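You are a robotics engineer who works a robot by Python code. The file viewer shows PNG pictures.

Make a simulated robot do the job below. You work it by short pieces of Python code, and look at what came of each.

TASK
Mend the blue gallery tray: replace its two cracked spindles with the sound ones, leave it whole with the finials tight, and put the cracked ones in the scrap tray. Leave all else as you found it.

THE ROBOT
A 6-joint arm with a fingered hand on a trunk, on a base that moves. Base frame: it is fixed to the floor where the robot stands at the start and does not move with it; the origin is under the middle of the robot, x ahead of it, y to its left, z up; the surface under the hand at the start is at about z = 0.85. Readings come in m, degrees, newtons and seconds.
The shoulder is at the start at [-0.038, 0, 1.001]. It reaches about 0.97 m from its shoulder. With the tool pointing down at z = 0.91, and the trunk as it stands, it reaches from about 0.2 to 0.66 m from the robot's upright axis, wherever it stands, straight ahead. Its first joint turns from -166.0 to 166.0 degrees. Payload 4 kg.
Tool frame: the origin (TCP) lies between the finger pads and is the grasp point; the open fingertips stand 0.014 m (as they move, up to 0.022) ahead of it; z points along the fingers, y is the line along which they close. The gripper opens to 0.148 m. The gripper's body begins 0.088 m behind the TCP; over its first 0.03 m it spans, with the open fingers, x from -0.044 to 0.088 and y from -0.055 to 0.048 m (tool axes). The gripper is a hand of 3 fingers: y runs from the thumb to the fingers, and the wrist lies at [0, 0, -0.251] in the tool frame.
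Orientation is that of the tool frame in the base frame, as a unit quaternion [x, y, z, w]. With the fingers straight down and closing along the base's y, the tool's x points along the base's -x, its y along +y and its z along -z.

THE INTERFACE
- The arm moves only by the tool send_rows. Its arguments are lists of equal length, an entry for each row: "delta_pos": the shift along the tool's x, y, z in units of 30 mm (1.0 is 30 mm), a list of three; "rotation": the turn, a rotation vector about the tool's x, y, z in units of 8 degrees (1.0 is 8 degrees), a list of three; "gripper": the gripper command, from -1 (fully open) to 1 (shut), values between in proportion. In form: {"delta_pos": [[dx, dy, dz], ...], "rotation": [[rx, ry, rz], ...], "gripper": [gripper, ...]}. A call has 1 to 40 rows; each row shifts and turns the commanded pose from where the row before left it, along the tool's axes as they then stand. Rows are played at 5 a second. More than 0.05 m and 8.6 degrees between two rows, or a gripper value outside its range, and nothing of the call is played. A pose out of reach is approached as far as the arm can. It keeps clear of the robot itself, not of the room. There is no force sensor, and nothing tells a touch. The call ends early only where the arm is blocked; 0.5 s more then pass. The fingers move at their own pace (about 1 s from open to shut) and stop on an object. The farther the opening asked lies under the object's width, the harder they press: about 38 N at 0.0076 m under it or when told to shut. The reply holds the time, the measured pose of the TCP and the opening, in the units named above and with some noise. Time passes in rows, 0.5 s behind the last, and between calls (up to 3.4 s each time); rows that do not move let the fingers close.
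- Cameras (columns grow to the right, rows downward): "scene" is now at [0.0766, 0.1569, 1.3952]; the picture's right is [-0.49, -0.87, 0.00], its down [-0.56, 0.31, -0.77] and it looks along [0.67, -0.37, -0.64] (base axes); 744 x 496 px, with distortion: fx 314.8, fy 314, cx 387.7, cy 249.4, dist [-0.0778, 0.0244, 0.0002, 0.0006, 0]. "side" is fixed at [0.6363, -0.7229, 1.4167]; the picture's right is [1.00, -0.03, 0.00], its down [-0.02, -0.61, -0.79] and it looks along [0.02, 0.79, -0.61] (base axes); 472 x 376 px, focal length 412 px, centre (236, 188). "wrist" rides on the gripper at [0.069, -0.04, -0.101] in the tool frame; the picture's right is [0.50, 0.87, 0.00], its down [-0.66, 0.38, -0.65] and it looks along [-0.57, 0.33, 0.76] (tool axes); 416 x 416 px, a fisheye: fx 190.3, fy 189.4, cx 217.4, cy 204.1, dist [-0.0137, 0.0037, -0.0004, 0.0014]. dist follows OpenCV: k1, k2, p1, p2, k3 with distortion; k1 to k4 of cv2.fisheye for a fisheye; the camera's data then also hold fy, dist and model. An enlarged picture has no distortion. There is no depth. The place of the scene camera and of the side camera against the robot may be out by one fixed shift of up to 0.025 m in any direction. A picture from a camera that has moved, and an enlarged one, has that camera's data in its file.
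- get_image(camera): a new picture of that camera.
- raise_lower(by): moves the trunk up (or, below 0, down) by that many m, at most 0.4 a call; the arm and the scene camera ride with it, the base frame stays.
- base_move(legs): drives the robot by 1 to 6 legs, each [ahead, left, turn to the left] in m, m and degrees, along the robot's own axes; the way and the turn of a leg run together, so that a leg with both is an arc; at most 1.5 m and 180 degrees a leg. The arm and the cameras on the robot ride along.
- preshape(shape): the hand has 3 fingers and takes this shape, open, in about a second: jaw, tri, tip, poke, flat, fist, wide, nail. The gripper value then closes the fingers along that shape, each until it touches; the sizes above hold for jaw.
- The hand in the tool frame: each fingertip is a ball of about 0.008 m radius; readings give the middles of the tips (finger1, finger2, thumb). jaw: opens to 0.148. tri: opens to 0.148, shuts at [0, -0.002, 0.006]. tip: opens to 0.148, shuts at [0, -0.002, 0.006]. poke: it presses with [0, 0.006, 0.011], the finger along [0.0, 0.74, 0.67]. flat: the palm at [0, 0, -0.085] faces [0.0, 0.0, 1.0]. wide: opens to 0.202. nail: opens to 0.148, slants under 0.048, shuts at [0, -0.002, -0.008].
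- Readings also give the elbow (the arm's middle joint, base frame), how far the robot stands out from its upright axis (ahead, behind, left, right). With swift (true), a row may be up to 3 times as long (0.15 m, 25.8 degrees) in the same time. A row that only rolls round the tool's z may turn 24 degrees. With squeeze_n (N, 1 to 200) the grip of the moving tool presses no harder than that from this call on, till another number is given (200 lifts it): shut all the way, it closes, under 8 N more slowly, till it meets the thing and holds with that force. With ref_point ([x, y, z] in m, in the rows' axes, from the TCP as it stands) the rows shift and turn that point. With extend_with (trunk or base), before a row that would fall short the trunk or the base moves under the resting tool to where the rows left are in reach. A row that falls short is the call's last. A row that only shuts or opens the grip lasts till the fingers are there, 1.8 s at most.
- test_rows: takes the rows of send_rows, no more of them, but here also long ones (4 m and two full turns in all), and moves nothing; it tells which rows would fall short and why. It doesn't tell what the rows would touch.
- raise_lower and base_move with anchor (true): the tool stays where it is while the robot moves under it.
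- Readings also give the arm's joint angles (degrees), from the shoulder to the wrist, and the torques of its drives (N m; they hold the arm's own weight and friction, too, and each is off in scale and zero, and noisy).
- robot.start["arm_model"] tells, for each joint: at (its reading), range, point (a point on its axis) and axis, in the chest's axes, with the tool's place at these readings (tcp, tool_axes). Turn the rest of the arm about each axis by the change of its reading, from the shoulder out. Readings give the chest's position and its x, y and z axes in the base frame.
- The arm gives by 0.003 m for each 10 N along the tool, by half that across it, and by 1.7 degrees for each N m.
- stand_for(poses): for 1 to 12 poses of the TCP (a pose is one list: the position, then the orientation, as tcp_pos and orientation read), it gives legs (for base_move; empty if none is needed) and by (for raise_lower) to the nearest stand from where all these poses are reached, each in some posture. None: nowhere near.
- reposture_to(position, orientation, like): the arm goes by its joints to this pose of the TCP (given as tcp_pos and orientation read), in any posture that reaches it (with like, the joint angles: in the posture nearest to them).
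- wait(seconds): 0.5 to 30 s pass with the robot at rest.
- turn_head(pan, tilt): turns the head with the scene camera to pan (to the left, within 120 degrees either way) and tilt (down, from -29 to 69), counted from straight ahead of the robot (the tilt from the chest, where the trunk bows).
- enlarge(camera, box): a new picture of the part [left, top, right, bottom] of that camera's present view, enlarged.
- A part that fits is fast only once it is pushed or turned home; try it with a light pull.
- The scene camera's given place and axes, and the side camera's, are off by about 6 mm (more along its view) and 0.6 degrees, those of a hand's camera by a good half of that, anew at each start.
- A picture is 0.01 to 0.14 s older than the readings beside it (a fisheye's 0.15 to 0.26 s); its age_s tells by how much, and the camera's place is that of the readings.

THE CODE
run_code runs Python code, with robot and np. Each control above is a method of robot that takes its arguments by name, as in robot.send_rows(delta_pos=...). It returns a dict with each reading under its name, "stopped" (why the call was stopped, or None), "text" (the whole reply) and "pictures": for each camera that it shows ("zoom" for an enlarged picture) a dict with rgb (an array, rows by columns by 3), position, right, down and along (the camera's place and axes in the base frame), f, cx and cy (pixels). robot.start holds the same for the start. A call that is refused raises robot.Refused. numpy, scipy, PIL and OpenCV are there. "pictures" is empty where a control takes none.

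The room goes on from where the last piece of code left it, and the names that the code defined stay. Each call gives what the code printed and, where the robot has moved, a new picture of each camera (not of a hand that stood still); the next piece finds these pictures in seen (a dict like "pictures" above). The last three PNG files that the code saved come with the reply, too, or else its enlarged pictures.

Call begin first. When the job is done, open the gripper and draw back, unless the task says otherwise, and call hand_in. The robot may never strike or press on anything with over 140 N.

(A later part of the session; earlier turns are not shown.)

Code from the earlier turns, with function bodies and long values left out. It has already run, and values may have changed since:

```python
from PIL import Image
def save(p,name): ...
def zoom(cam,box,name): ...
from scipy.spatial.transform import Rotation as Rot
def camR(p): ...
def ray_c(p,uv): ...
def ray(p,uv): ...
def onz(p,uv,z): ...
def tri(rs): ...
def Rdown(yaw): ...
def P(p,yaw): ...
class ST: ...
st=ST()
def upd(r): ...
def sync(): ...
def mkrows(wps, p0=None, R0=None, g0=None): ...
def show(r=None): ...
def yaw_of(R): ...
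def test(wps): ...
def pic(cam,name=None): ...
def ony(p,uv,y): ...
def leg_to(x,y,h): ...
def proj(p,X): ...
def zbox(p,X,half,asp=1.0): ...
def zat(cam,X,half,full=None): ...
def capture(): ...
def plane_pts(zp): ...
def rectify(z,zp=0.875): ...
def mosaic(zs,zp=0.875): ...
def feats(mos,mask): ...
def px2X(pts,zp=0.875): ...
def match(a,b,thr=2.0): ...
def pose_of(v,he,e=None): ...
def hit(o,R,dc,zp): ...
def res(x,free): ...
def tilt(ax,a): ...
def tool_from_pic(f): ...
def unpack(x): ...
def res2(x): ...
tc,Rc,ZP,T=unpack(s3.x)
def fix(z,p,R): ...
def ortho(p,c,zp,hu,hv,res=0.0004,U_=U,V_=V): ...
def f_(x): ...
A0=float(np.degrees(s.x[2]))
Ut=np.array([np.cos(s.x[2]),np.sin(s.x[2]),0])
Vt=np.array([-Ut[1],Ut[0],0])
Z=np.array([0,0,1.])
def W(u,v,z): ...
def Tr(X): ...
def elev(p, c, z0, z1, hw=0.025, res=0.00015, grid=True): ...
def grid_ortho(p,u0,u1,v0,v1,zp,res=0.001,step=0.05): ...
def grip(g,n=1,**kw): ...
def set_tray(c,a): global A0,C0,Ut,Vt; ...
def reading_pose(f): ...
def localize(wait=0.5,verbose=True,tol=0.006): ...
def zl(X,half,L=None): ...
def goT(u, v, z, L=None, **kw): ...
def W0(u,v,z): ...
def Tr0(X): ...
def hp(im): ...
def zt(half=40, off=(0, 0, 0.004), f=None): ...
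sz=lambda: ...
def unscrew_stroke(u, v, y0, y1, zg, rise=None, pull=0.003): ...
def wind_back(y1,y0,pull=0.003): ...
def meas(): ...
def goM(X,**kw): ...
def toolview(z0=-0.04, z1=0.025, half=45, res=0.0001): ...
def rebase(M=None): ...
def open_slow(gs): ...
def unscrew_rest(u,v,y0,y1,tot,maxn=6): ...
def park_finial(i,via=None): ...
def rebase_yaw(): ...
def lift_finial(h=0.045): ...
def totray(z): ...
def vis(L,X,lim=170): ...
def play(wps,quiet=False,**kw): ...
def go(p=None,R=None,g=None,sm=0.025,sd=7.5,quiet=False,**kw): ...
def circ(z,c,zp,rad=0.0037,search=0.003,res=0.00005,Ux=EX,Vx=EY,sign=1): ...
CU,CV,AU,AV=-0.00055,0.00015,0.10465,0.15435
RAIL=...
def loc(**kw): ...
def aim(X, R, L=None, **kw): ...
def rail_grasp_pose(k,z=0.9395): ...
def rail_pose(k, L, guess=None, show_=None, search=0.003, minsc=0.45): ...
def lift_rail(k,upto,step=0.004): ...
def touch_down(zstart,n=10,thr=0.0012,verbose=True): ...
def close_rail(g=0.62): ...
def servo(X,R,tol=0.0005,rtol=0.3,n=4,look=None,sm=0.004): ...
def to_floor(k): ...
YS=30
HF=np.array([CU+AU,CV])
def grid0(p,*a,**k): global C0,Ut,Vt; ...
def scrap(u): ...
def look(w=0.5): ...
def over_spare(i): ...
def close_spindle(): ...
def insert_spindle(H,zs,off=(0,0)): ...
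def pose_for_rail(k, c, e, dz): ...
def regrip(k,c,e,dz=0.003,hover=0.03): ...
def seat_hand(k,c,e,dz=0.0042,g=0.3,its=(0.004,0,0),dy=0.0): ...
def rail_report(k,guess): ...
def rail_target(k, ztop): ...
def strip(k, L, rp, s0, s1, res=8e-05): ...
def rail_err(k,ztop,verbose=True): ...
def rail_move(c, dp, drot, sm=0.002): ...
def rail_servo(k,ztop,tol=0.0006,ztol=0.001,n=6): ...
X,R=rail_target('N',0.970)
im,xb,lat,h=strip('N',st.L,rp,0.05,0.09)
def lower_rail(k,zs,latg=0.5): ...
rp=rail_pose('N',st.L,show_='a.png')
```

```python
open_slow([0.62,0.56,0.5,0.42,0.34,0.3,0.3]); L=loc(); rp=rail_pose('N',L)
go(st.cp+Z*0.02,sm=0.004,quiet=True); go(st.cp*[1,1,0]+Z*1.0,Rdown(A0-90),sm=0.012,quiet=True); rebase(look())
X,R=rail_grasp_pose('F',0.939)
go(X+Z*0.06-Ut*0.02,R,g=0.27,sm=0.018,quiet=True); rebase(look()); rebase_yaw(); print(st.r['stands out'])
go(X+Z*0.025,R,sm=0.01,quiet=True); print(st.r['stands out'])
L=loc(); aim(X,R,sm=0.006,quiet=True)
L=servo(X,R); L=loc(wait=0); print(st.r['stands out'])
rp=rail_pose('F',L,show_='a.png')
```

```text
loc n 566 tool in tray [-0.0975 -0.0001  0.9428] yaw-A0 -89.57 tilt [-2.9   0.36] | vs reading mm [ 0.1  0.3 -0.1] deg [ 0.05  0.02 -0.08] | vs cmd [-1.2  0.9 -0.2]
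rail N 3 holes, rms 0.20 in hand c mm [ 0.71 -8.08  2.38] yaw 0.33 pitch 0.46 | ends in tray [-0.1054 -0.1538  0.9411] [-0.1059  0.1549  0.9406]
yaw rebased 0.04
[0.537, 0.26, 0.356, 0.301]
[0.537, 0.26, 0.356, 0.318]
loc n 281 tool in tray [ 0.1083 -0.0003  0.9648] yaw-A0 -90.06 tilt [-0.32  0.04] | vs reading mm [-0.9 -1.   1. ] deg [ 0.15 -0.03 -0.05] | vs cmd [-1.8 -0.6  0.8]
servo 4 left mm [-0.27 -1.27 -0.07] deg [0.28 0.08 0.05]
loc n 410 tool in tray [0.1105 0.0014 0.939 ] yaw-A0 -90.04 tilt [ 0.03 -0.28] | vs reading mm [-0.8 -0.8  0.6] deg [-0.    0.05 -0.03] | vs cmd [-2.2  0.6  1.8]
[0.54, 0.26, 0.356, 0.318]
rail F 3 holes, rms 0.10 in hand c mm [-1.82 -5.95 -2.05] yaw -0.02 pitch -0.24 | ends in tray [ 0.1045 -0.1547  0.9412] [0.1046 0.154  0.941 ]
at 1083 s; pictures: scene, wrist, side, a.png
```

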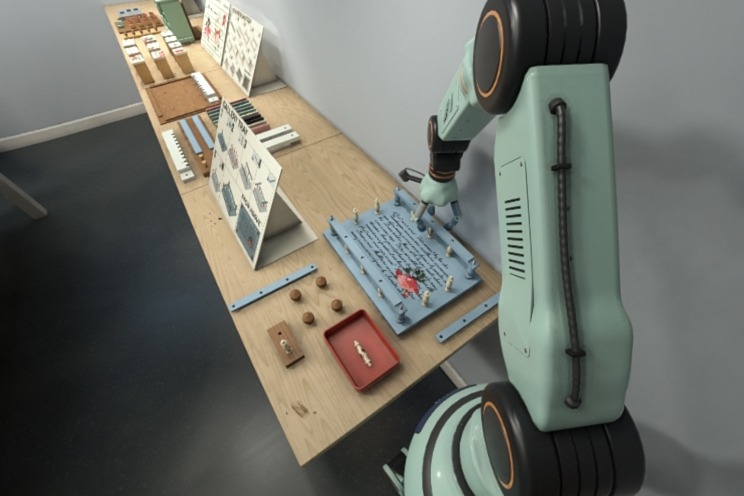

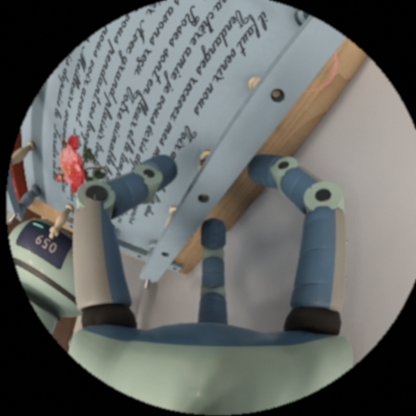

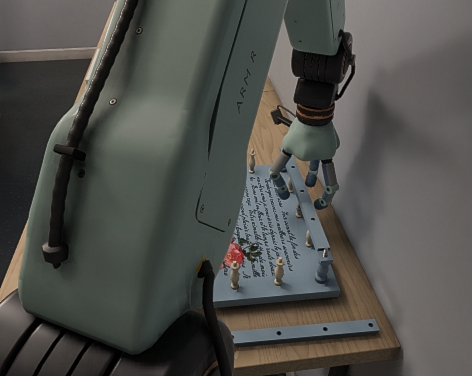

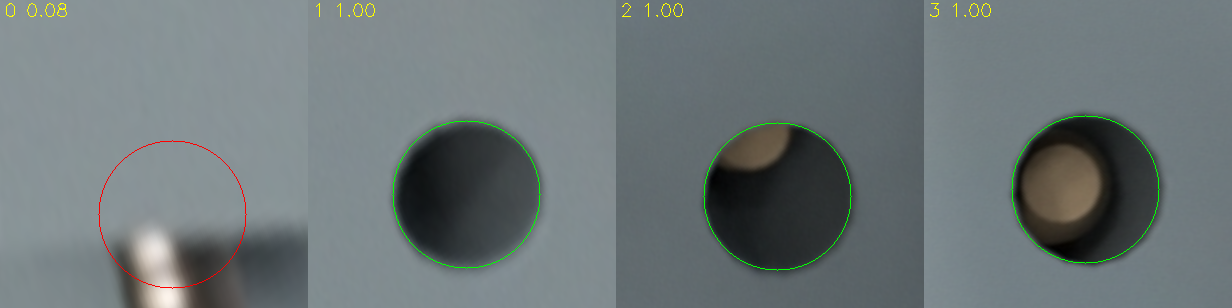

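```python
def close_rail_slow():
    grip(0.48,5); grip(1.0,1,squeeze_n=3); r=grip(1.0,3,squeeze_n=6); print('closed',r['opening'],r['fingertips'])
go(st.cp-Vt*0.0012,sm=0.001,quiet=True); L=loc(); rp=rail_pose('F',L); RAIL['F']['hand']=rp['hand']
close_rail_slow(); L=loc()
lift_rail('F',0.023)
go(st.cp+Z*0.012,sm=0.003); L=loc(); rp=rail_pose('F',L); RAIL['F']['hand']=rp['hand']; print(st.r['fingertips'])
save(zat('side',W(0.1,0.0,0.93),65),'b.png')
```

```text
loc n 458 tool in tray [ 0.1106 -0.0001  0.9381] yaw-A0 -90.06 tilt [ 0.07 -0.31] | vs reading mm [-0.1 -0.7  0.6] deg [-0.07  0.05 -0.06] | vs cmd [-2.1  0.3  0.9]
rail F 3 holes, rms 0.11 in hand c mm [-0.36 -6.14 -2.97] yaw 0.00 pitch -0.19 | ends in tray [ 0.1043 -0.1548  0.9414] [0.1047 0.1539 0.9408]
closed 0.0211 [[0.0118, 0.009, 0.0044], [-0.0052, 0.0081, 0.0064], [0.0004, -0.0248, 0.0059]]
loc n 503 tool in tray [ 0.1115 -0.0006  0.9372] yaw-A0 -90.11 tilt [ 0.06 -0.27] | vs reading mm [-0.4 -0.6  0.2] deg [-0.    0.02 -0.04] | vs cmd [-1.2 -0.1  0. ]
rail F 3 holes, rms 0.14 in hand c mm [ 1.17 -8.42 -4.2 ] yaw -0.09 pitch -0.22 | ends in tray [ 0.103  -0.1538  0.9415] [0.1031 0.1549 0.9413]
rail F 3 holes, rms 0.13 in hand c mm [ 1.4  -8.91 -4.11] yaw -0.11 pitch 0.24 | ends in tray [ 0.103  -0.1539  0.9472] [0.103  0.1548 0.9446]
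rail F 3 holes, rms 0.13 in hand c mm [ 1.7  -9.11 -3.95] yaw -0.14 pitch 1.61 | ends in tray [ 0.1032 -0.1534  0.9553] [0.103  0.1551 0.9451]
rail F 3 holes, rms 0.20 in hand c mm [ 1.77 -9.27 -3.96] yaw -0.33 pitch 1.82 | ends in tray [ 0.1043 -0.1536  0.9589] [0.1031 0.1549 0.9475]
rail F 3 holes, rms 0.17 in hand c mm [ 1.8  -9.28 -3.85] yaw -0.68 pitch 2.14 | ends in tray [ 0.1064 -0.1541  0.9641] [0.1032 0.1543 0.9509]
rail F 3 holes, rms 0.16 in hand c mm [ 1.74 -9.34 -3.89] yaw -0.51 pitch 2.17 | ends in tray [ 0.1053 -0.1544  0.9681] [0.103  0.154  0.9547]
rail F 3 holes, rms 0.24 in hand c mm [ 1.81 -9.37 -3.92] yaw -0.35 pitch 2.79 | ends in tray [ 0.1041 -0.1535  0.9746] [0.1028 0.1547 0.9578]
t 1100.3 p [ 0.7814 -0.1257  0.9733] err mm [-1.2  0.6  0.1] rot err [-0.27  0.24 -0.1 ] yaw -85.5 op 0.0207 q [30.6, 32.7, 0.0, 99.2, 2.8, 44.6, 58.8] tau [2.72, -19.58, -1.18, -5.29, 0.03, 0.09, 0.02]  
loc n 525 tool in tray [ 0.1129 -0.0013  0.9737] yaw-A0 -90.08 tilt [ 0.06 -0.29] | vs reading mm [-0.3 -0.6  0.2] deg [ 0.01  0.02 -0.12] | vs cmd [-1.8  0.1  0.5]
rail F 3 holes, rms 0.20 in hand c mm [ 1.71 -9.45 -3.97] yaw -1.34 pitch 2.01 | ends in tray [ 0.1069 -0.1537  0.9839] [0.1001 0.1546 0.9715]
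[[0.0147, 0.0062, 0.0043], [-0.0049, 0.0071, 0.0048], [0.0004, -0.0248, 0.0059]]
at 1101 s; pictures: scene, wrist, side, b.png
```

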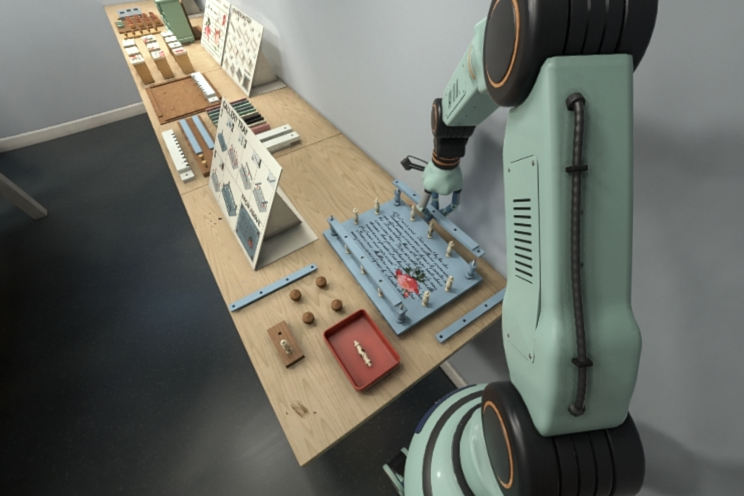

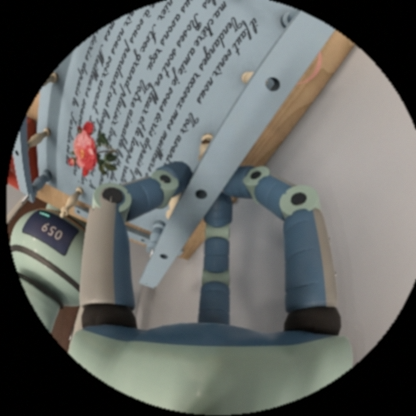

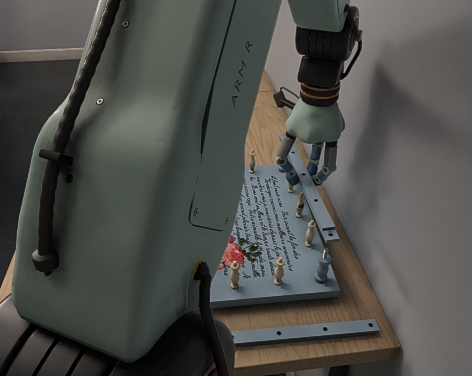

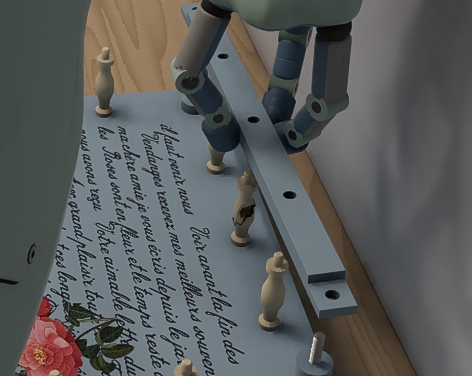

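```python
def floor_pose(k,z):
    X,R=rail_target(k,0); return (X-W(*RAIL[k]['c'],0)+W(CU,CV,0))*[1,1,0]+Z*z,R
go(st.cp+Z*0.012,sm=0.004,quiet=True); L=loc()
X,R=floor_pose('F',0.985); aim(X,R,sm=0.008,sd=0.5,quiet=True)
L=loc(); rp=rail_pose('F',L); RAIL['F']['hand']=rp['hand']
X,R=floor_pose('F',0.945); aim(X,R,sm=0.006,sd=0.5,quiet=True)
L=loc(); rp=rail_pose('F',L); RAIL['F']['hand']=rp['hand']
assert max(abs(Tr(rp['c']+s*rp['e'])[0]) for s in (-0.165,0.165))<0.008
X,R=floor_pose('F',0.90); aim(X,R,sm=0.005,sd=0.5,quiet=True); rebase(look())
M=touch_down(0.896,5,thr=0.001); rail_report('F',RAIL['F']['hand'])
save(zat('side',st.p,50),'a.png')
```

```text
loc n 416 tool in tray [ 0.1121 -0.0024  0.9862] yaw-A0 -90.09 tilt [ 0.1  -0.24] | vs reading mm [-0.5 -0.7  0.3] deg [-0.   -0.01 -0.13] | vs cmd [-2.5 -1.1  1.1]
loc n 356 tool in tray [ 0.01   -0.0008  0.9856] yaw-A0 -91.47 tilt [-0.19  2.14] | vs reading mm [ 0.2 -0.1  0.4] deg [ 0.04 -0.01 -0.09] | vs cmd [-1.4 -0.1  1.7]
rail F 3 holes, rms 0.16 in hand c mm [ 1.73 -9.38 -3.92] yaw -1.39 pitch 2.07 | ends in tray [ 0.0005 -0.1533  0.9895] [0.0009 0.1554 0.9899]
loc n 319 tool in tray [ 0.0081 -0.0022  0.9448] yaw-A0 -91.45 tilt [0.23 2.16] | vs reading mm [ 0.2 -1.1  1.8] deg [ 0.03  0.02 -0.12] | vs cmd [-2.1 -0.7  1.5]
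rail F 3 holes, rms 0.15 in hand c mm [ 1.69 -9.36 -3.86] yaw -1.39 pitch 2.07 | ends in tray [-0.0014 -0.1548  0.9484] [-0.0011  0.1539  0.9489]
0.895 0.8939 [2.34, -19.5, -0.87, -3.49, 0.05, -0.07, -0.01] [[0.0147, 0.0062, 0.0043], [-0.0049, 0.0071, 0.0048], [0.0004, -0.0248, 0.0059]]
0.894 0.8948 [2.88, -18.92, -1.05, -3.48, 0.03, -0.14, -0.01] [[0.0147, 0.0062, 0.0043], [-0.0049, 0.0071, 0.0048], [0.0004, -0.0248, 0.0059]]
0.893 0.8934 [2.98, -17.4, -1.13, -3.85, 0.02, -0.08, 0.0] [[0.0147, 0.0062, 0.0043], [-0.0049, 0.0071, 0.0048], [0.0004, -0.0248, 0.0059]]
0.892 0.8929 [2.4, -16.61, -0.76, -3.44, 0.1, -0.2, 0.0] [[0.0147, 0.0062, 0.0043], [-0.0049, 0.0071, 0.0048], [0.0004, -0.0248, 0.0059]]
0.891 0.8932 [2.52, -15.83, -0.66, -1.27, 0.03, 0.21, -0.04] [[0.0147, 0.0062, 0.0043], [-0.004, 0.0067, 0.0047], [0.0001, -0.0229, 0.0058]]
rail F 3 holes, rms 0.32 in hand c mm [ 1.84 -8.9  -4.17] yaw -1.74 pitch 2.14 | ends in tray [ 0.0013 -0.1532  0.8971] [-0.0007  0.1555  0.8979]
   tips [[0.0147, 0.0062, 0.0043], [-0.004, 0.0067, 0.0047], [0.0001, -0.0229, 0.0058]] op 0.0211 tcp z 0.8932 tips below top edge mm 9.1
at 1114 s; pictures: scene, wrist, side, a.png
```

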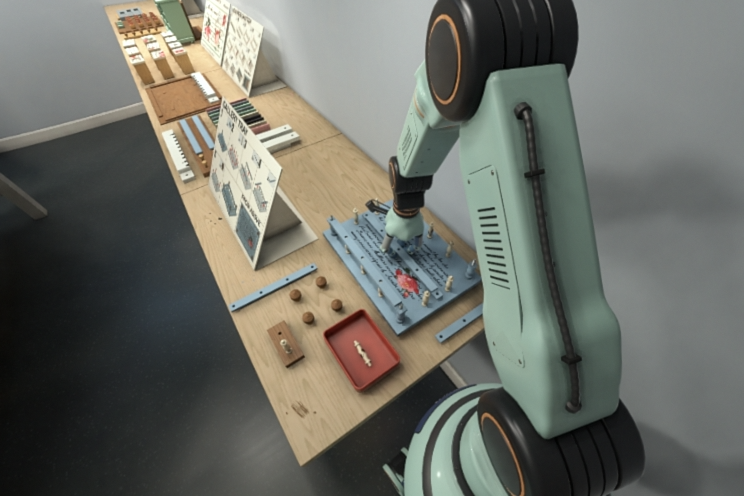

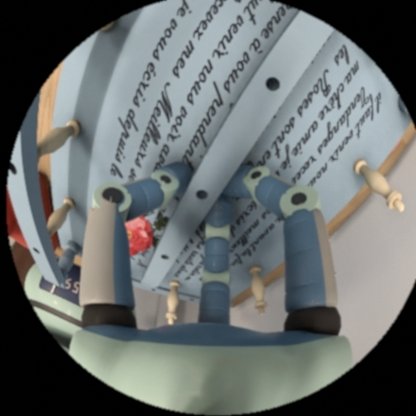

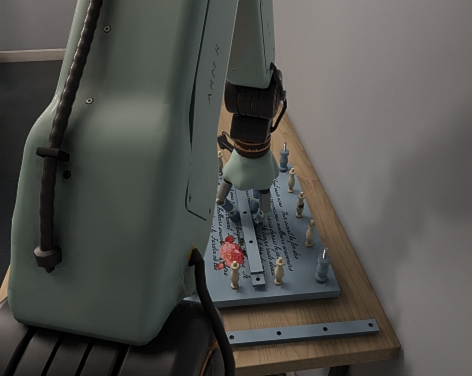

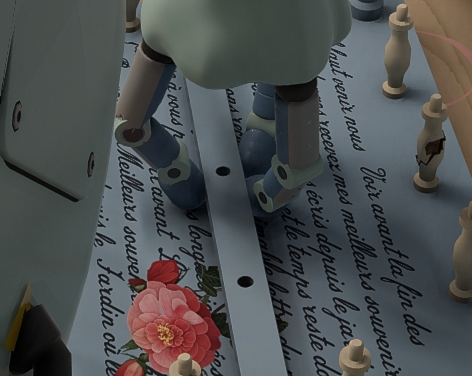

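```python
go(st.cp+Z*0.003,sm=0.001,quiet=True)
open_slow([0.66,0.66,0.61,0.61,0.56,0.56,0.51,0.51,0.46,0.4,0.4])
L=loc(); c_=W(CU,CV,0.891)
rp=rail_pose('F',L,guess=(L['R'].inv().apply(c_-L['p']),L['R'].inv().apply(Vt)),search=0.005,show_='a.png')
RAIL['F']['parkT']=(Tr(rp['c']),Tr(rp['c']+rp['e'])-Tr(rp['c']))
go(st.cp+Z*0.03,sm=0.005,quiet=True); go(st.cp*[1,1,0]+Z*1.0,Rdown(A0-90),sm=0.015); rebase(look())
```

```text
loc n 304 tool in tray [ 0.009  -0.0011  0.8948] yaw-A0 -91.44 tilt [0.25 2.07] | vs reading mm [-0.9 -1.5  0.8] deg [ 0.03  0.06 -0.02] | vs cmd [0.2 0.3 0.8]
rail F 4 holes, rms 0.38 in hand c mm [ 1.17 -8.77  3.51] yaw -0.97 pitch 2.24 | ends in tray [-0.001  -0.154   0.8917] [0.0016 0.1547 0.8909]
t 1120.5 p [ 0.6778 -0.1335  0.9983] err mm [ 0.7  1.  -1.7] rot err [-0.01  0.32  0.12] yaw -85.4 op 0.0444 q [20.0, 25.0, 0.0, 107.5, 2.5, 43.5, 69.6] tau [2.75, -17.19, -0.93, -5.15, 0.03, 0.03, 0.09]
at 1121 s; pictures: scene, wrist, side, a.png
```

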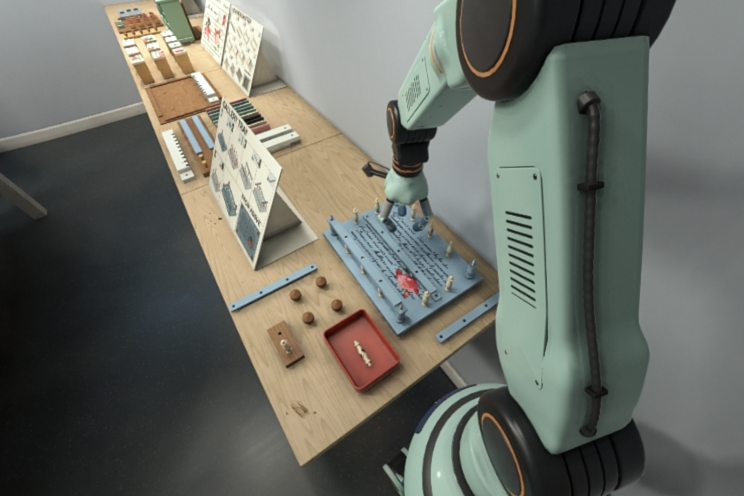

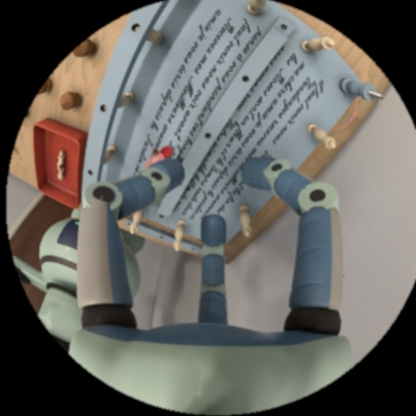

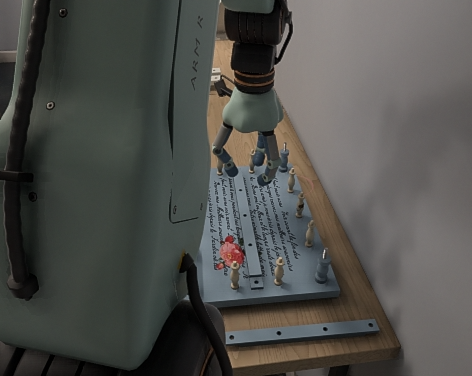

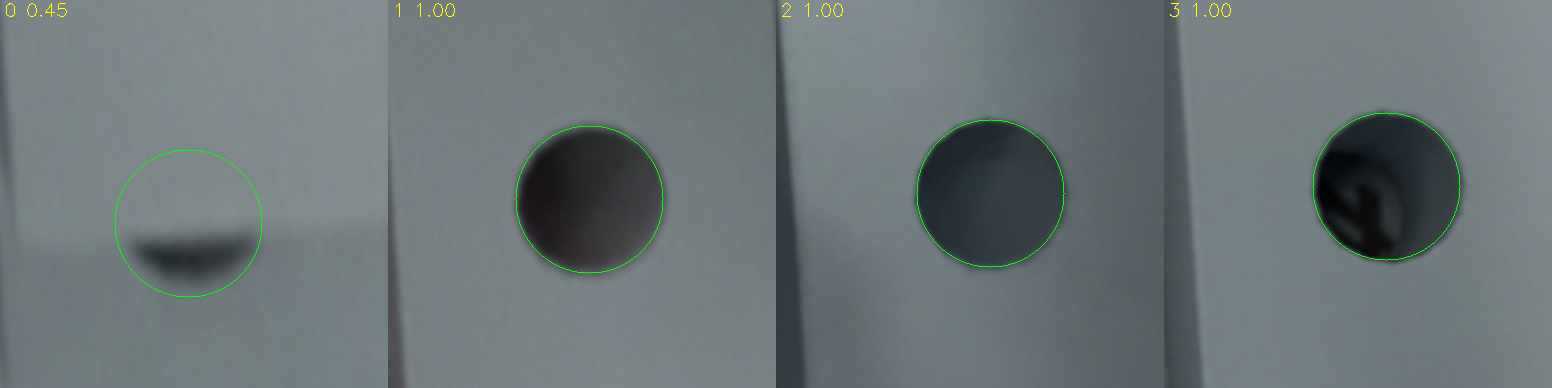

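```python
_rp=rail_pose
def rail_pose(k,L,guess=None,show_=None,search=0.003,minsc=0.62): return _rp(k,L,guess,show_,search,minsc)
go(W(0.06,0,1.0),Rdown(A0+YS),g=0.5,quiet=True); rebase(look()); rebase_yaw()
go(W(*HF,0.965),Rdown(A0+YS),sm=0.012,quiet=True)
L=loc()
e1=elev(totray(zl(W(*HF,0.91),45)),HF,0.86,0.95,res=0.00013)
aim(W(*HF,0.9105),Rdown(A0+YS),sm=0.006,quiet=True)
L=servo(W(*HF,0.9105),Rdown(A0+YS),tol=0.0006); L=loc(wait=0); print(st.r['stands out'])
a=toolview(-0.05,0.04,half=55,res=0.00013)
close_spindle()
go(st.cp+Z*0.011,sm=0.0015,quiet=True); look(); b=toolview(-0.05,0.04,half=55,res=0.00013); REFSP2=b
go(st.cp+Z*0.012,sm=0.003,quiet=True); L=loc()
X_,s_,im=circ(totray(zl(W(*HF,ZP),35)),HF,ZP,rad=0.00335); print(X_,s_,HF)
Image.fromarray(np.hstack([x[:692] for x in (e1,a,b)])).save('a.png'); save(zat('side',W(*HF,0.92),40),'b.png')
```

```text
yaw rebased -0.18
loc n 248 tool in tray [ 0.104  -0.0016  0.9653] yaw-A0 29.71 tilt [-0.4   0.02] | vs reading mm [ 0.8  0.1 -0.3] deg [ 0.1   0.17 -0.09] | vs cmd [-0.  -1.8  0.3]
servo 4 left mm [ 0.34 -0.07  0.19] deg [ 0.34  0.19 -0.21]
loc n 405 tool in tray [0.1038 0.0002 0.9103] yaw-A0 30.21 tilt [ 0.15 -0.35] | vs reading mm [ 0.3 -0.6  0.6] deg [-0.01  0.05 -0.11] | vs cmd [-0.9 -1.2 -0.2]
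[0.504, 0.26, 0.356, 0.311]
0.019 [[0.0102, 0.0043, 0.0019], [-0.0086, 0.0046, 0.0017], [-0.0004, -0.0119, 0.0029]]
loc n 228 tool in tray [0.1034 0.0003 0.9337] yaw-A0 30.21 tilt [ 0.03 -0.29] | vs reading mm [-0.5 -0.9  0.6] deg [ 0.03  0.16 -0.08] | vs cmd [-1.3 -1.1  0.3]
[ 0.1038 -0.      0.8795] 0.9974649604416664 [0.1041 0.0001]
at 1144 s; pictures: scene, wrist, side, a.png, b.png
```

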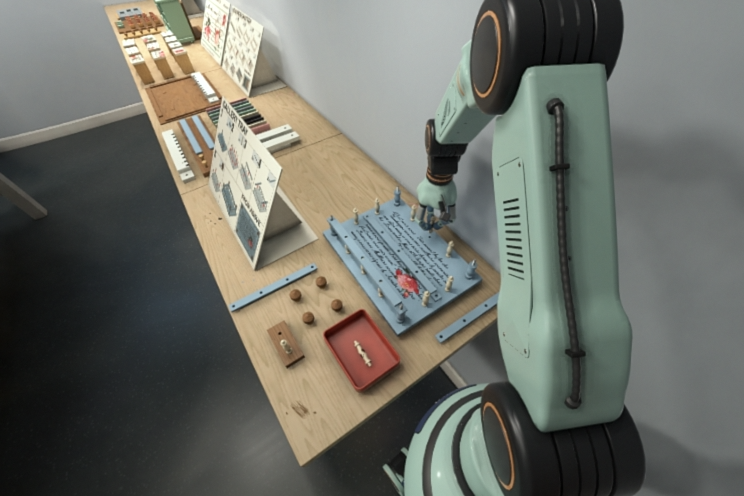

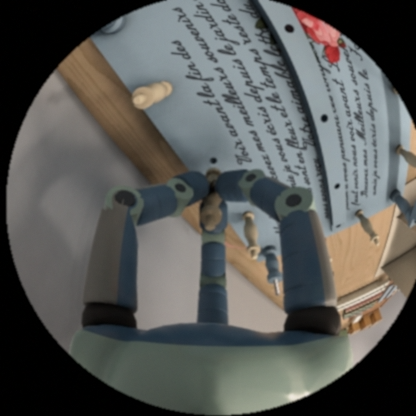

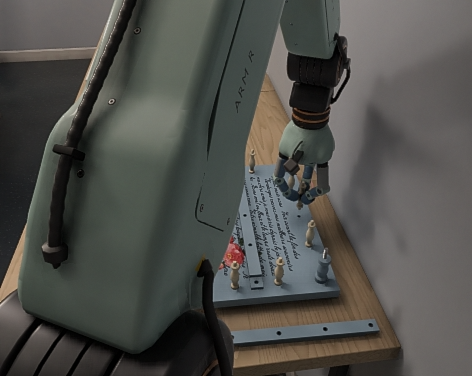

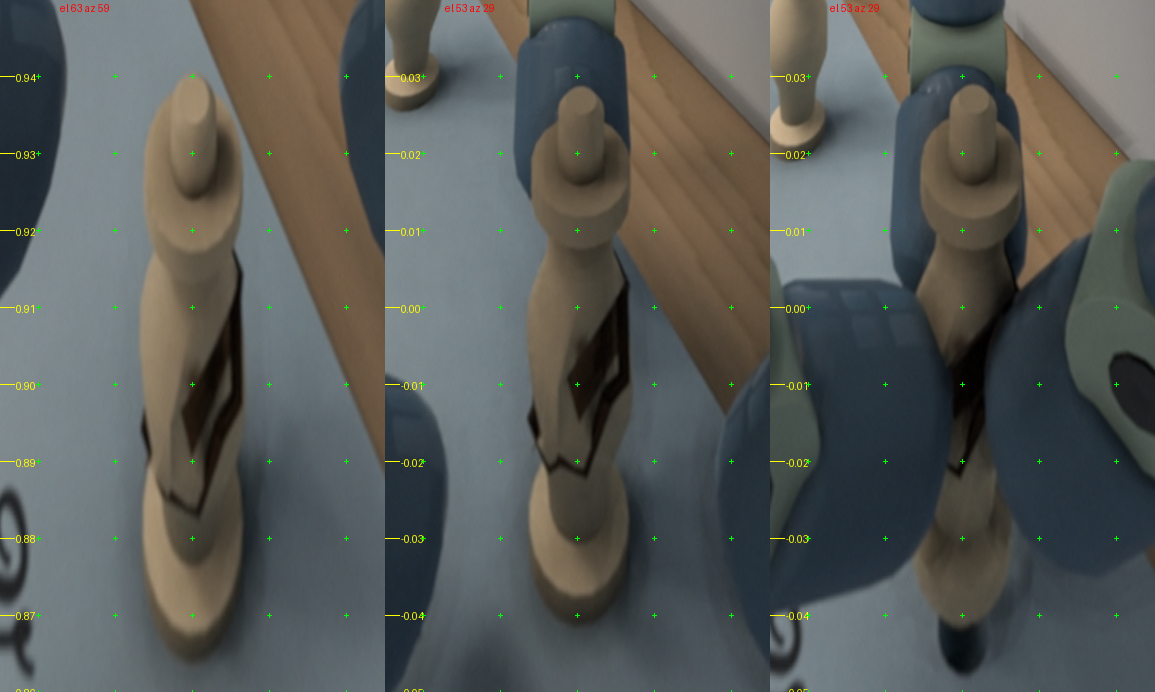

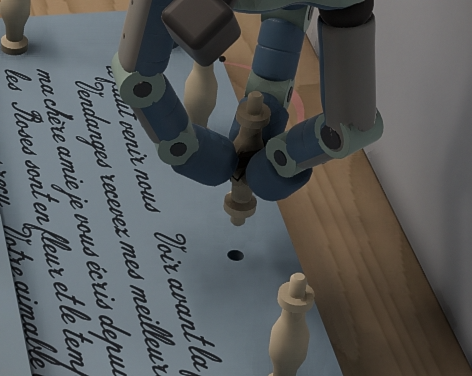

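```python
HF2=np.array([0.1039,0.0])
go(st.cp*[1,1,0]+Z*1.005,sm=0.012,quiet=True); rebase(look())
go(W0(-0.24,-0.12,1.005),sm=0.018,quiet=True)
scrap(-0.244)
```

```text
every row is in reach
fingertips at the last pose, as now bent (base frame): [[0.475, -0.337, 0.888], [0.494, -0.335, 0.888], [0.486, -0.352, 0.894]]
t 1156.6 p [ 0.4851 -0.3398  0.891 ] err mm [-0.3 -0.9 -1.7] rot err [-0.05  0.29  0.05] yaw 5.2 op 0.019 q [-7.9, 30.6, 0.0, 131.6, 4.9, 35.4, 4.2] tau [2.14, -15.57, -0.93, -0.96, 0.1, 0.29, -0.03]
at 1164 s; pictures: scene, wrist, side, a.png, b.png
```

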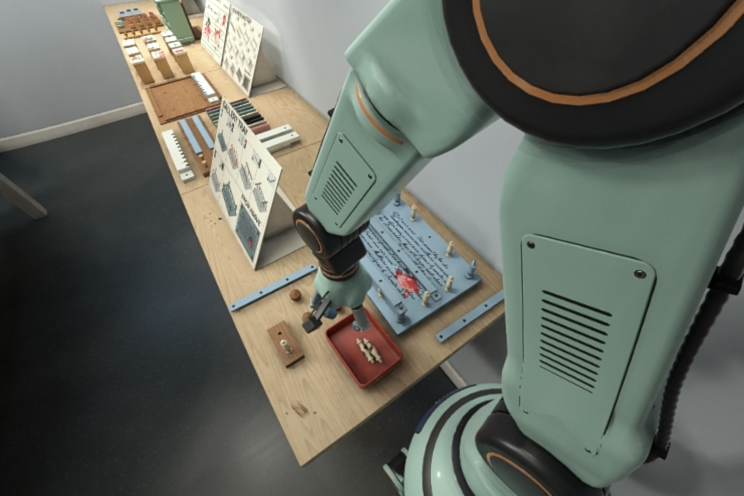

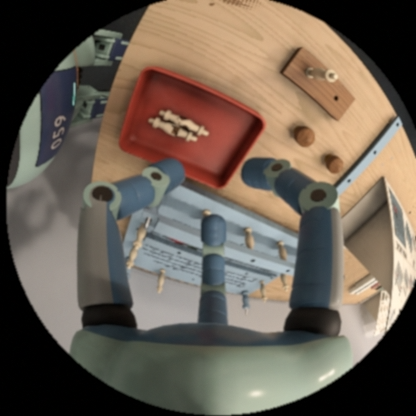

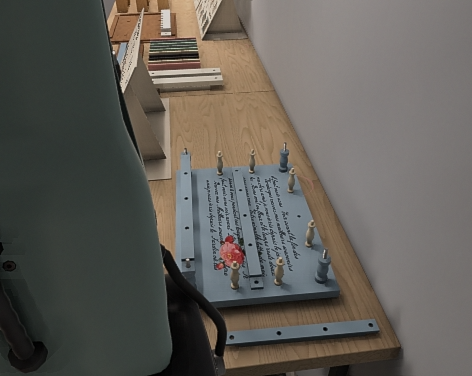

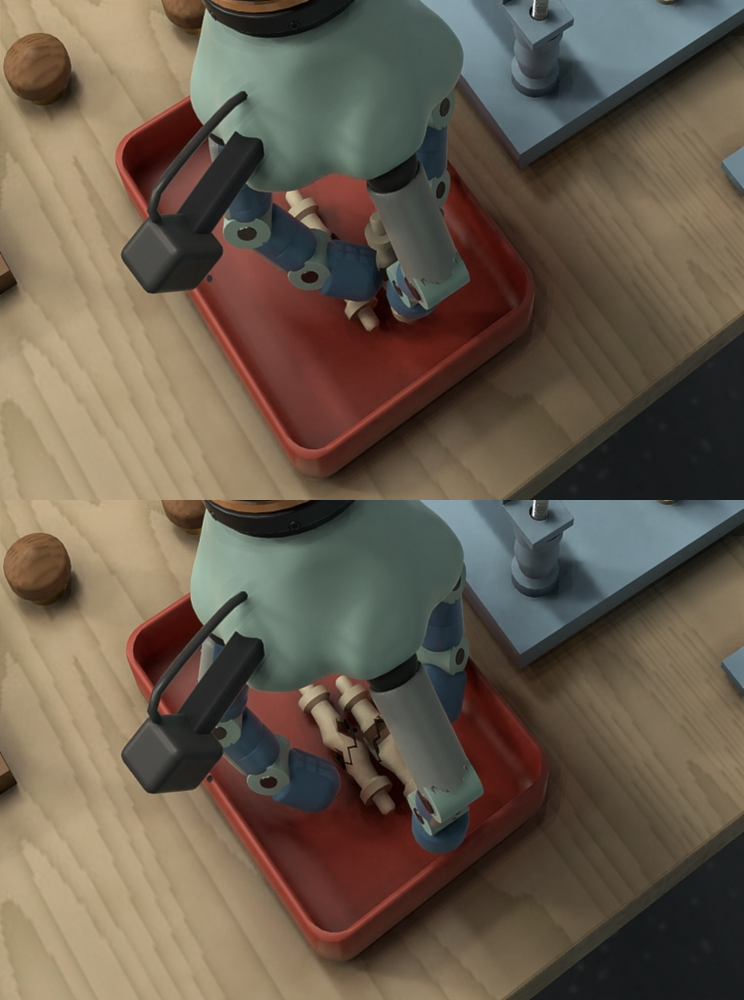

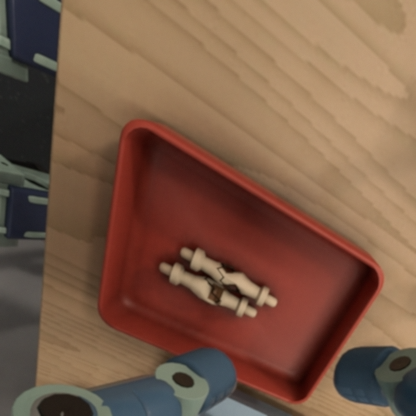

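```python
over_spare(1)
```

```text
yaw rebased 0.07
servo 2 left mm [-0.33 -0.39 -1.79] deg [ 0.15  0.18 -0.06]
[ 0.3314 -0.238   0.8988]
at 1173 s; pictures: scene, wrist, side, a.png
```

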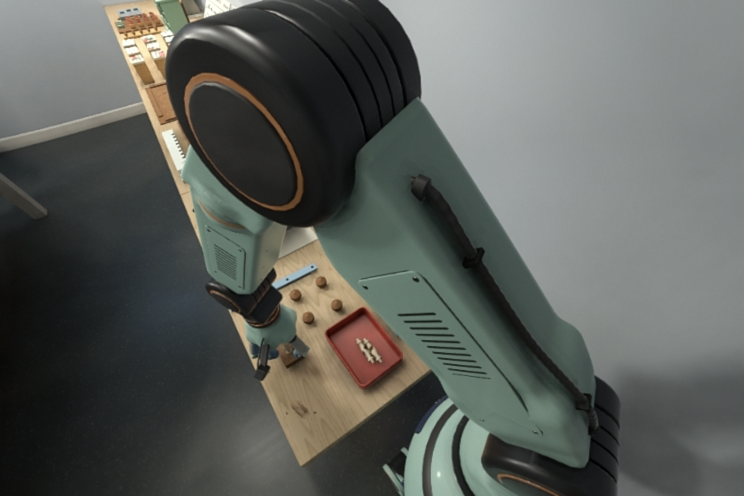

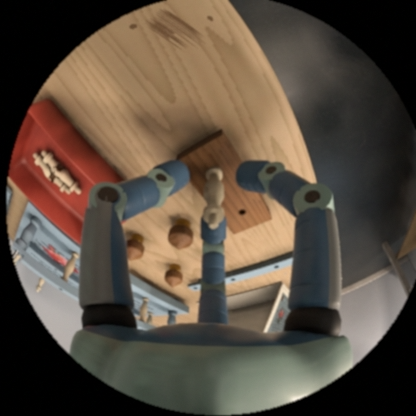

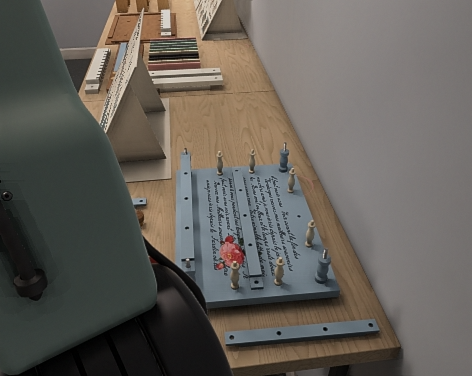

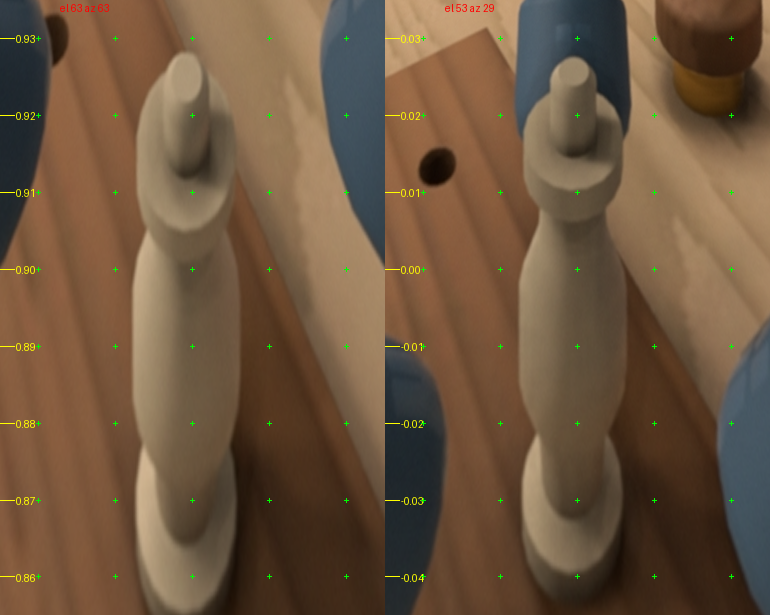

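```python
go(st.cp-Z*0.0018-0.0005*np.array([0.896,-0.445,0]),sm=0.001,quiet=True); look()
a0=toolview(-0.05,0.04,half=55,res=0.00013)
close_spindle()
a=toolview(-0.05,0.04,half=55,res=0.00013)
go(st.cp+Z*0.012,sm=0.0015,quiet=True); go(st.cp+Z*0.02,sm=0.004,quiet=True); look()
b=toolview(-0.05,0.04,half=55,res=0.00013)
Image.fromarray(np.hstack([a0,a,b])).save('a.png'); print(st.r['fingertips'])
```

```text
0.0254 [[0.009, 0.0051, 0.0013], [-0.0084, 0.005, 0.0006], [0.0008, -0.0139, 0.0018]]
[[0.009, 0.0051, 0.0013], [-0.0084, 0.005, 0.0006], [0.0008, -0.0139, 0.0018]]
at 1184 s; pictures: scene, wrist, side, a.png
```

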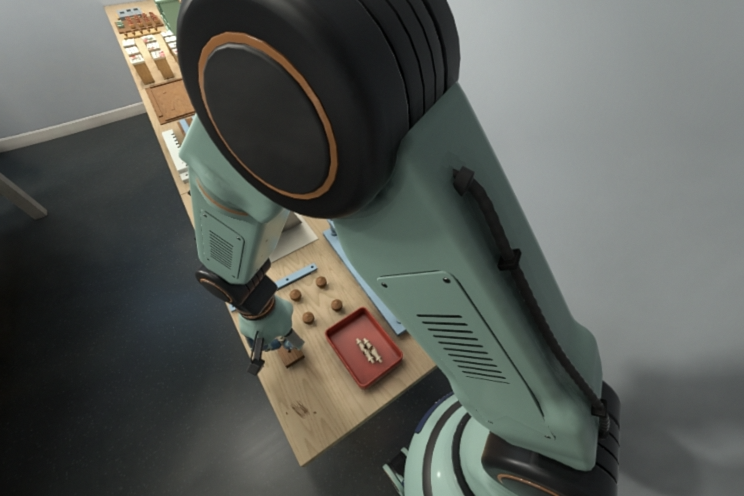

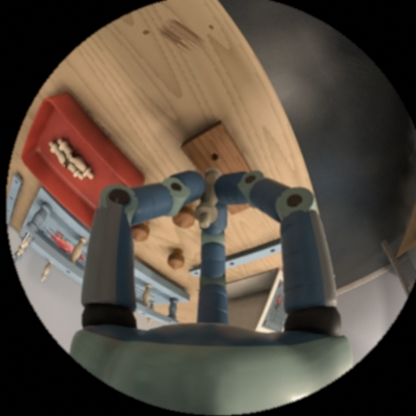

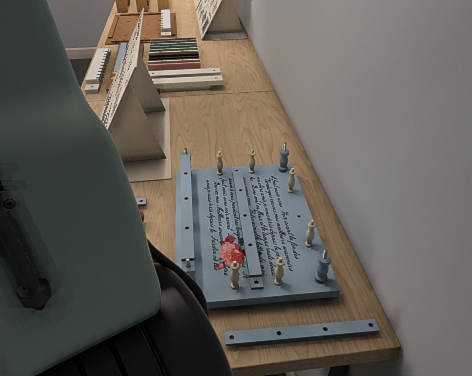

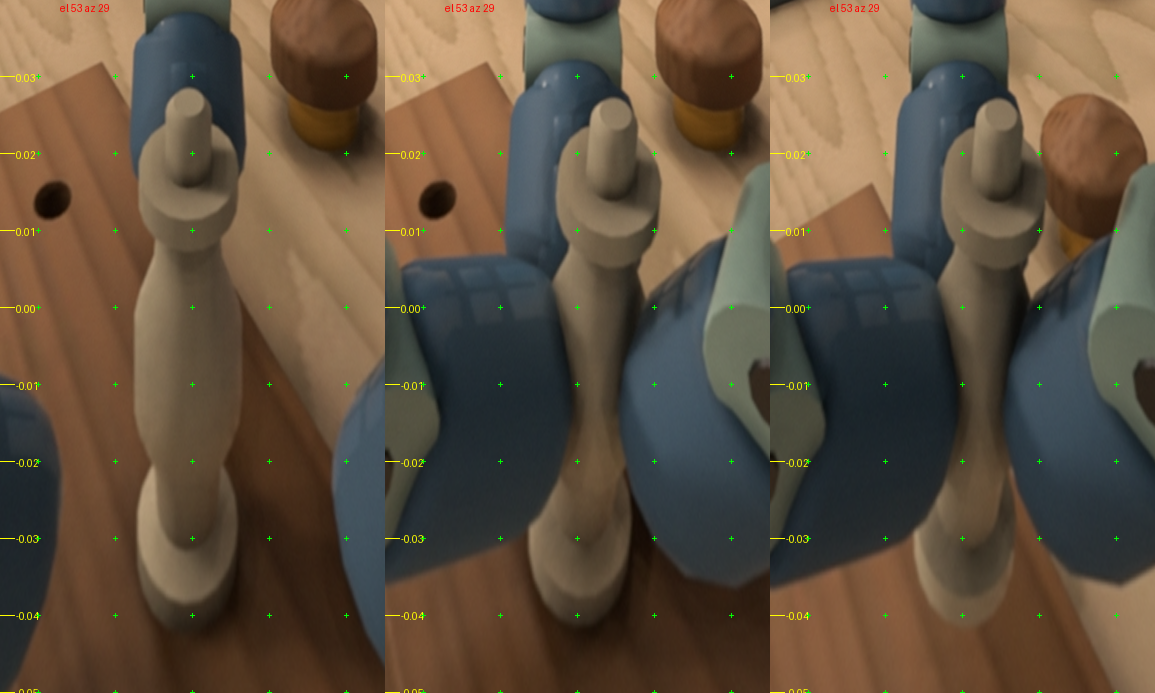

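```python
azc=np.arctan2(*(-Rdown(0).apply(tc))[[1,0]]); dv_=np.array([np.cos(azc),np.sin(azc),0]); rg_=np.array([dv_[1],-dv_[0],0])
axh=Rdown(0).inv().apply(Z+0.076*rg_-0.042*dv_); axh/=np.linalg.norm(axh)
both=Rdown(0).inv().apply(0.0003*rg_-0.0004*dv_-0.0307*Z)   # middle of the lower shoulder, in the hand
R0=Rdown(A0+YS); Rs=Rot.from_rotvec(np.cross(R0.apply(axh),Z))*R0
def sp_pose(H,h): return W(H[0],H[1],ZP+h)-Rs.apply(both)
print(Rs.apply(Z)@Ut,Rs.apply(Z)@Vt)
go(st.cp*[1,1,0]+Z*1.005,sm=0.01,quiet=True)
go(W(0.06,0,1.005),R0,sm=0.015,quiet=True); rebase(look())
go(sp_pose(HF2,0.05),Rs,sm=0.008,sd=1,quiet=True); print(st.r['stands out'])
L=loc(); aim(sp_pose(HF2,0.018),Rs,sm=0.005,quiet=True)
L=servo(sp_pose(HF2,0.012),Rs,tol=0.0004,rtol=0.5,n=4,sm=0.002); L=loc(wait=0)
e=elev(totray(zl(W(*HF2,0.91),58)),HF2,0.865,0.96,res=0.00013)
Image.fromarray(e).save('a.png'); save(zat('side',W(*HF2,0.905),31),'b.png')
```

```text
0.042673391848219465 -0.07512593519704307
[0.522, 0.26, 0.356, 0.3]
loc n 255 tool in tray [0.1032 0.0006 0.9588] yaw-A0 29.95 tilt [ 2.12 -4.44] | vs reading mm [-1.  -0.8  0.6] deg [ 0.09  0.13 -0.08] | vs cmd [ 0.8 -2.1 -1.2]
servo 3 left mm [ 0.24 -0.05 -0.3 ] deg [ 0.25 -0.24  0.06]
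loc n 436 tool in tray [0.1023 0.0029 0.9224] yaw-A0 29.96 tilt [ 2.17 -4.52] | vs reading mm [ 0.5 -0.9  0.7] deg [ 0.01  0.07 -0.1 ] | vs cmd [ 1.3 -1.6 -0.4]
at 1200 s; pictures: scene, wrist, side, a.png, b.png
```

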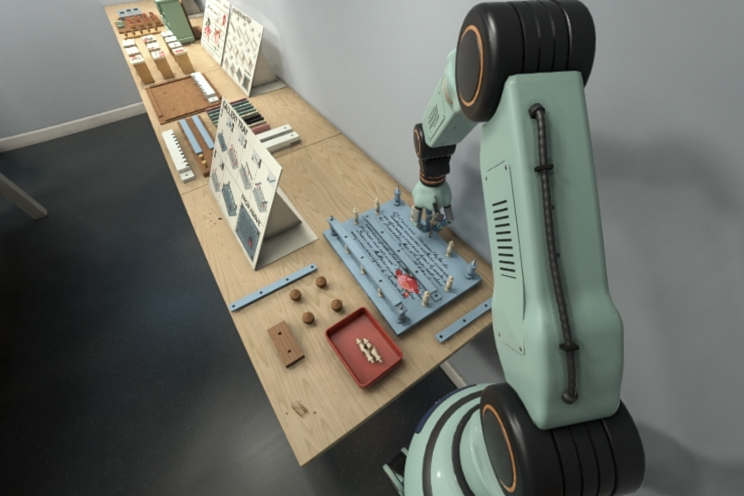

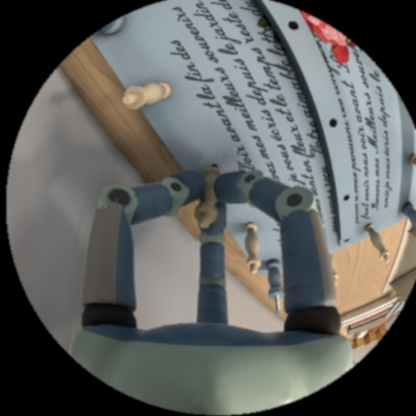

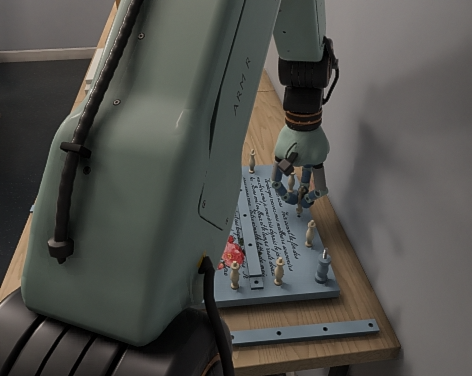

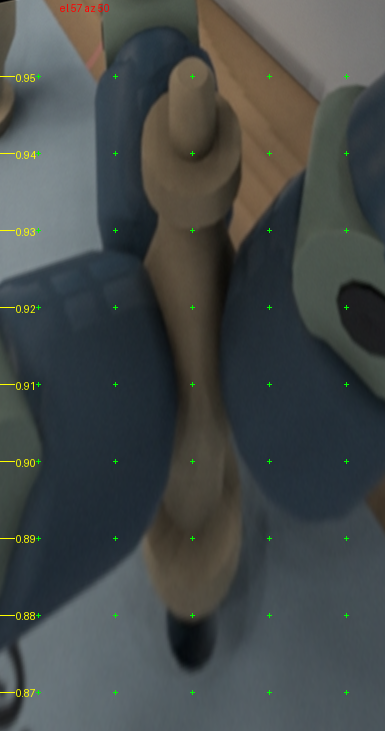

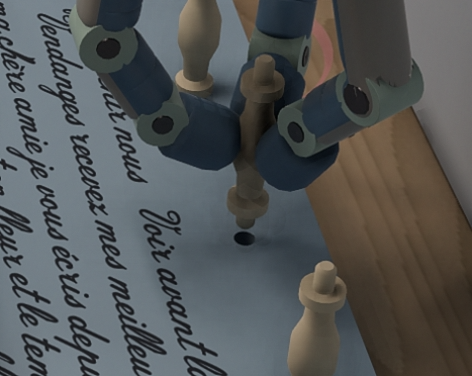

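```python
out=[];out2=[]
for h in (0.0095,0.007,0.0045,0.002):
    L=st.L; e=sp_pose(HF2,h)-L['p']; e[:2]=np.where(np.abs(e[:2])>0.0003,0.5*e[:2],0); e[2]=max(e[2],-0.0035)
    go(st.cp+e,sm=0.001,quiet=True); L=loc(verbose=False); print(np.round((L['p']-sp_pose(HF2,h))*1000,2),st.r['joint torques'])
    out.append(toolview(-0.05,0.04,half=55,res=0.00015)[:,50:-50]); out2.append(zat('side',W(*HF2,0.905),31)['rgb'][:,120:-119])
Image.fromarray(np.vstack([np.hstack([o[:,:233] for o in out]),np.hstack(out2)])).save('a.png')
```

```text
[-0.26 -0.11 -0.22] [2.45, -21.39, -1.34, -4.66, -0.01, 0.09, 0.06]
[0.17 0.64 0.04] [3.06, -21.42, -1.29, -4.53, -0.02, 0.09, 0.0]
[-0.05  0.12 -0.14] [2.94, -21.25, -1.06, -4.31, -0.01, 0.13, 0.06]
[0.27 0.74 0.78] [2.78, -21.36, -0.79, -4.72, -0.01, 0.07, 0.05]
at 1206 s; pictures: scene, wrist, side, a.png
```

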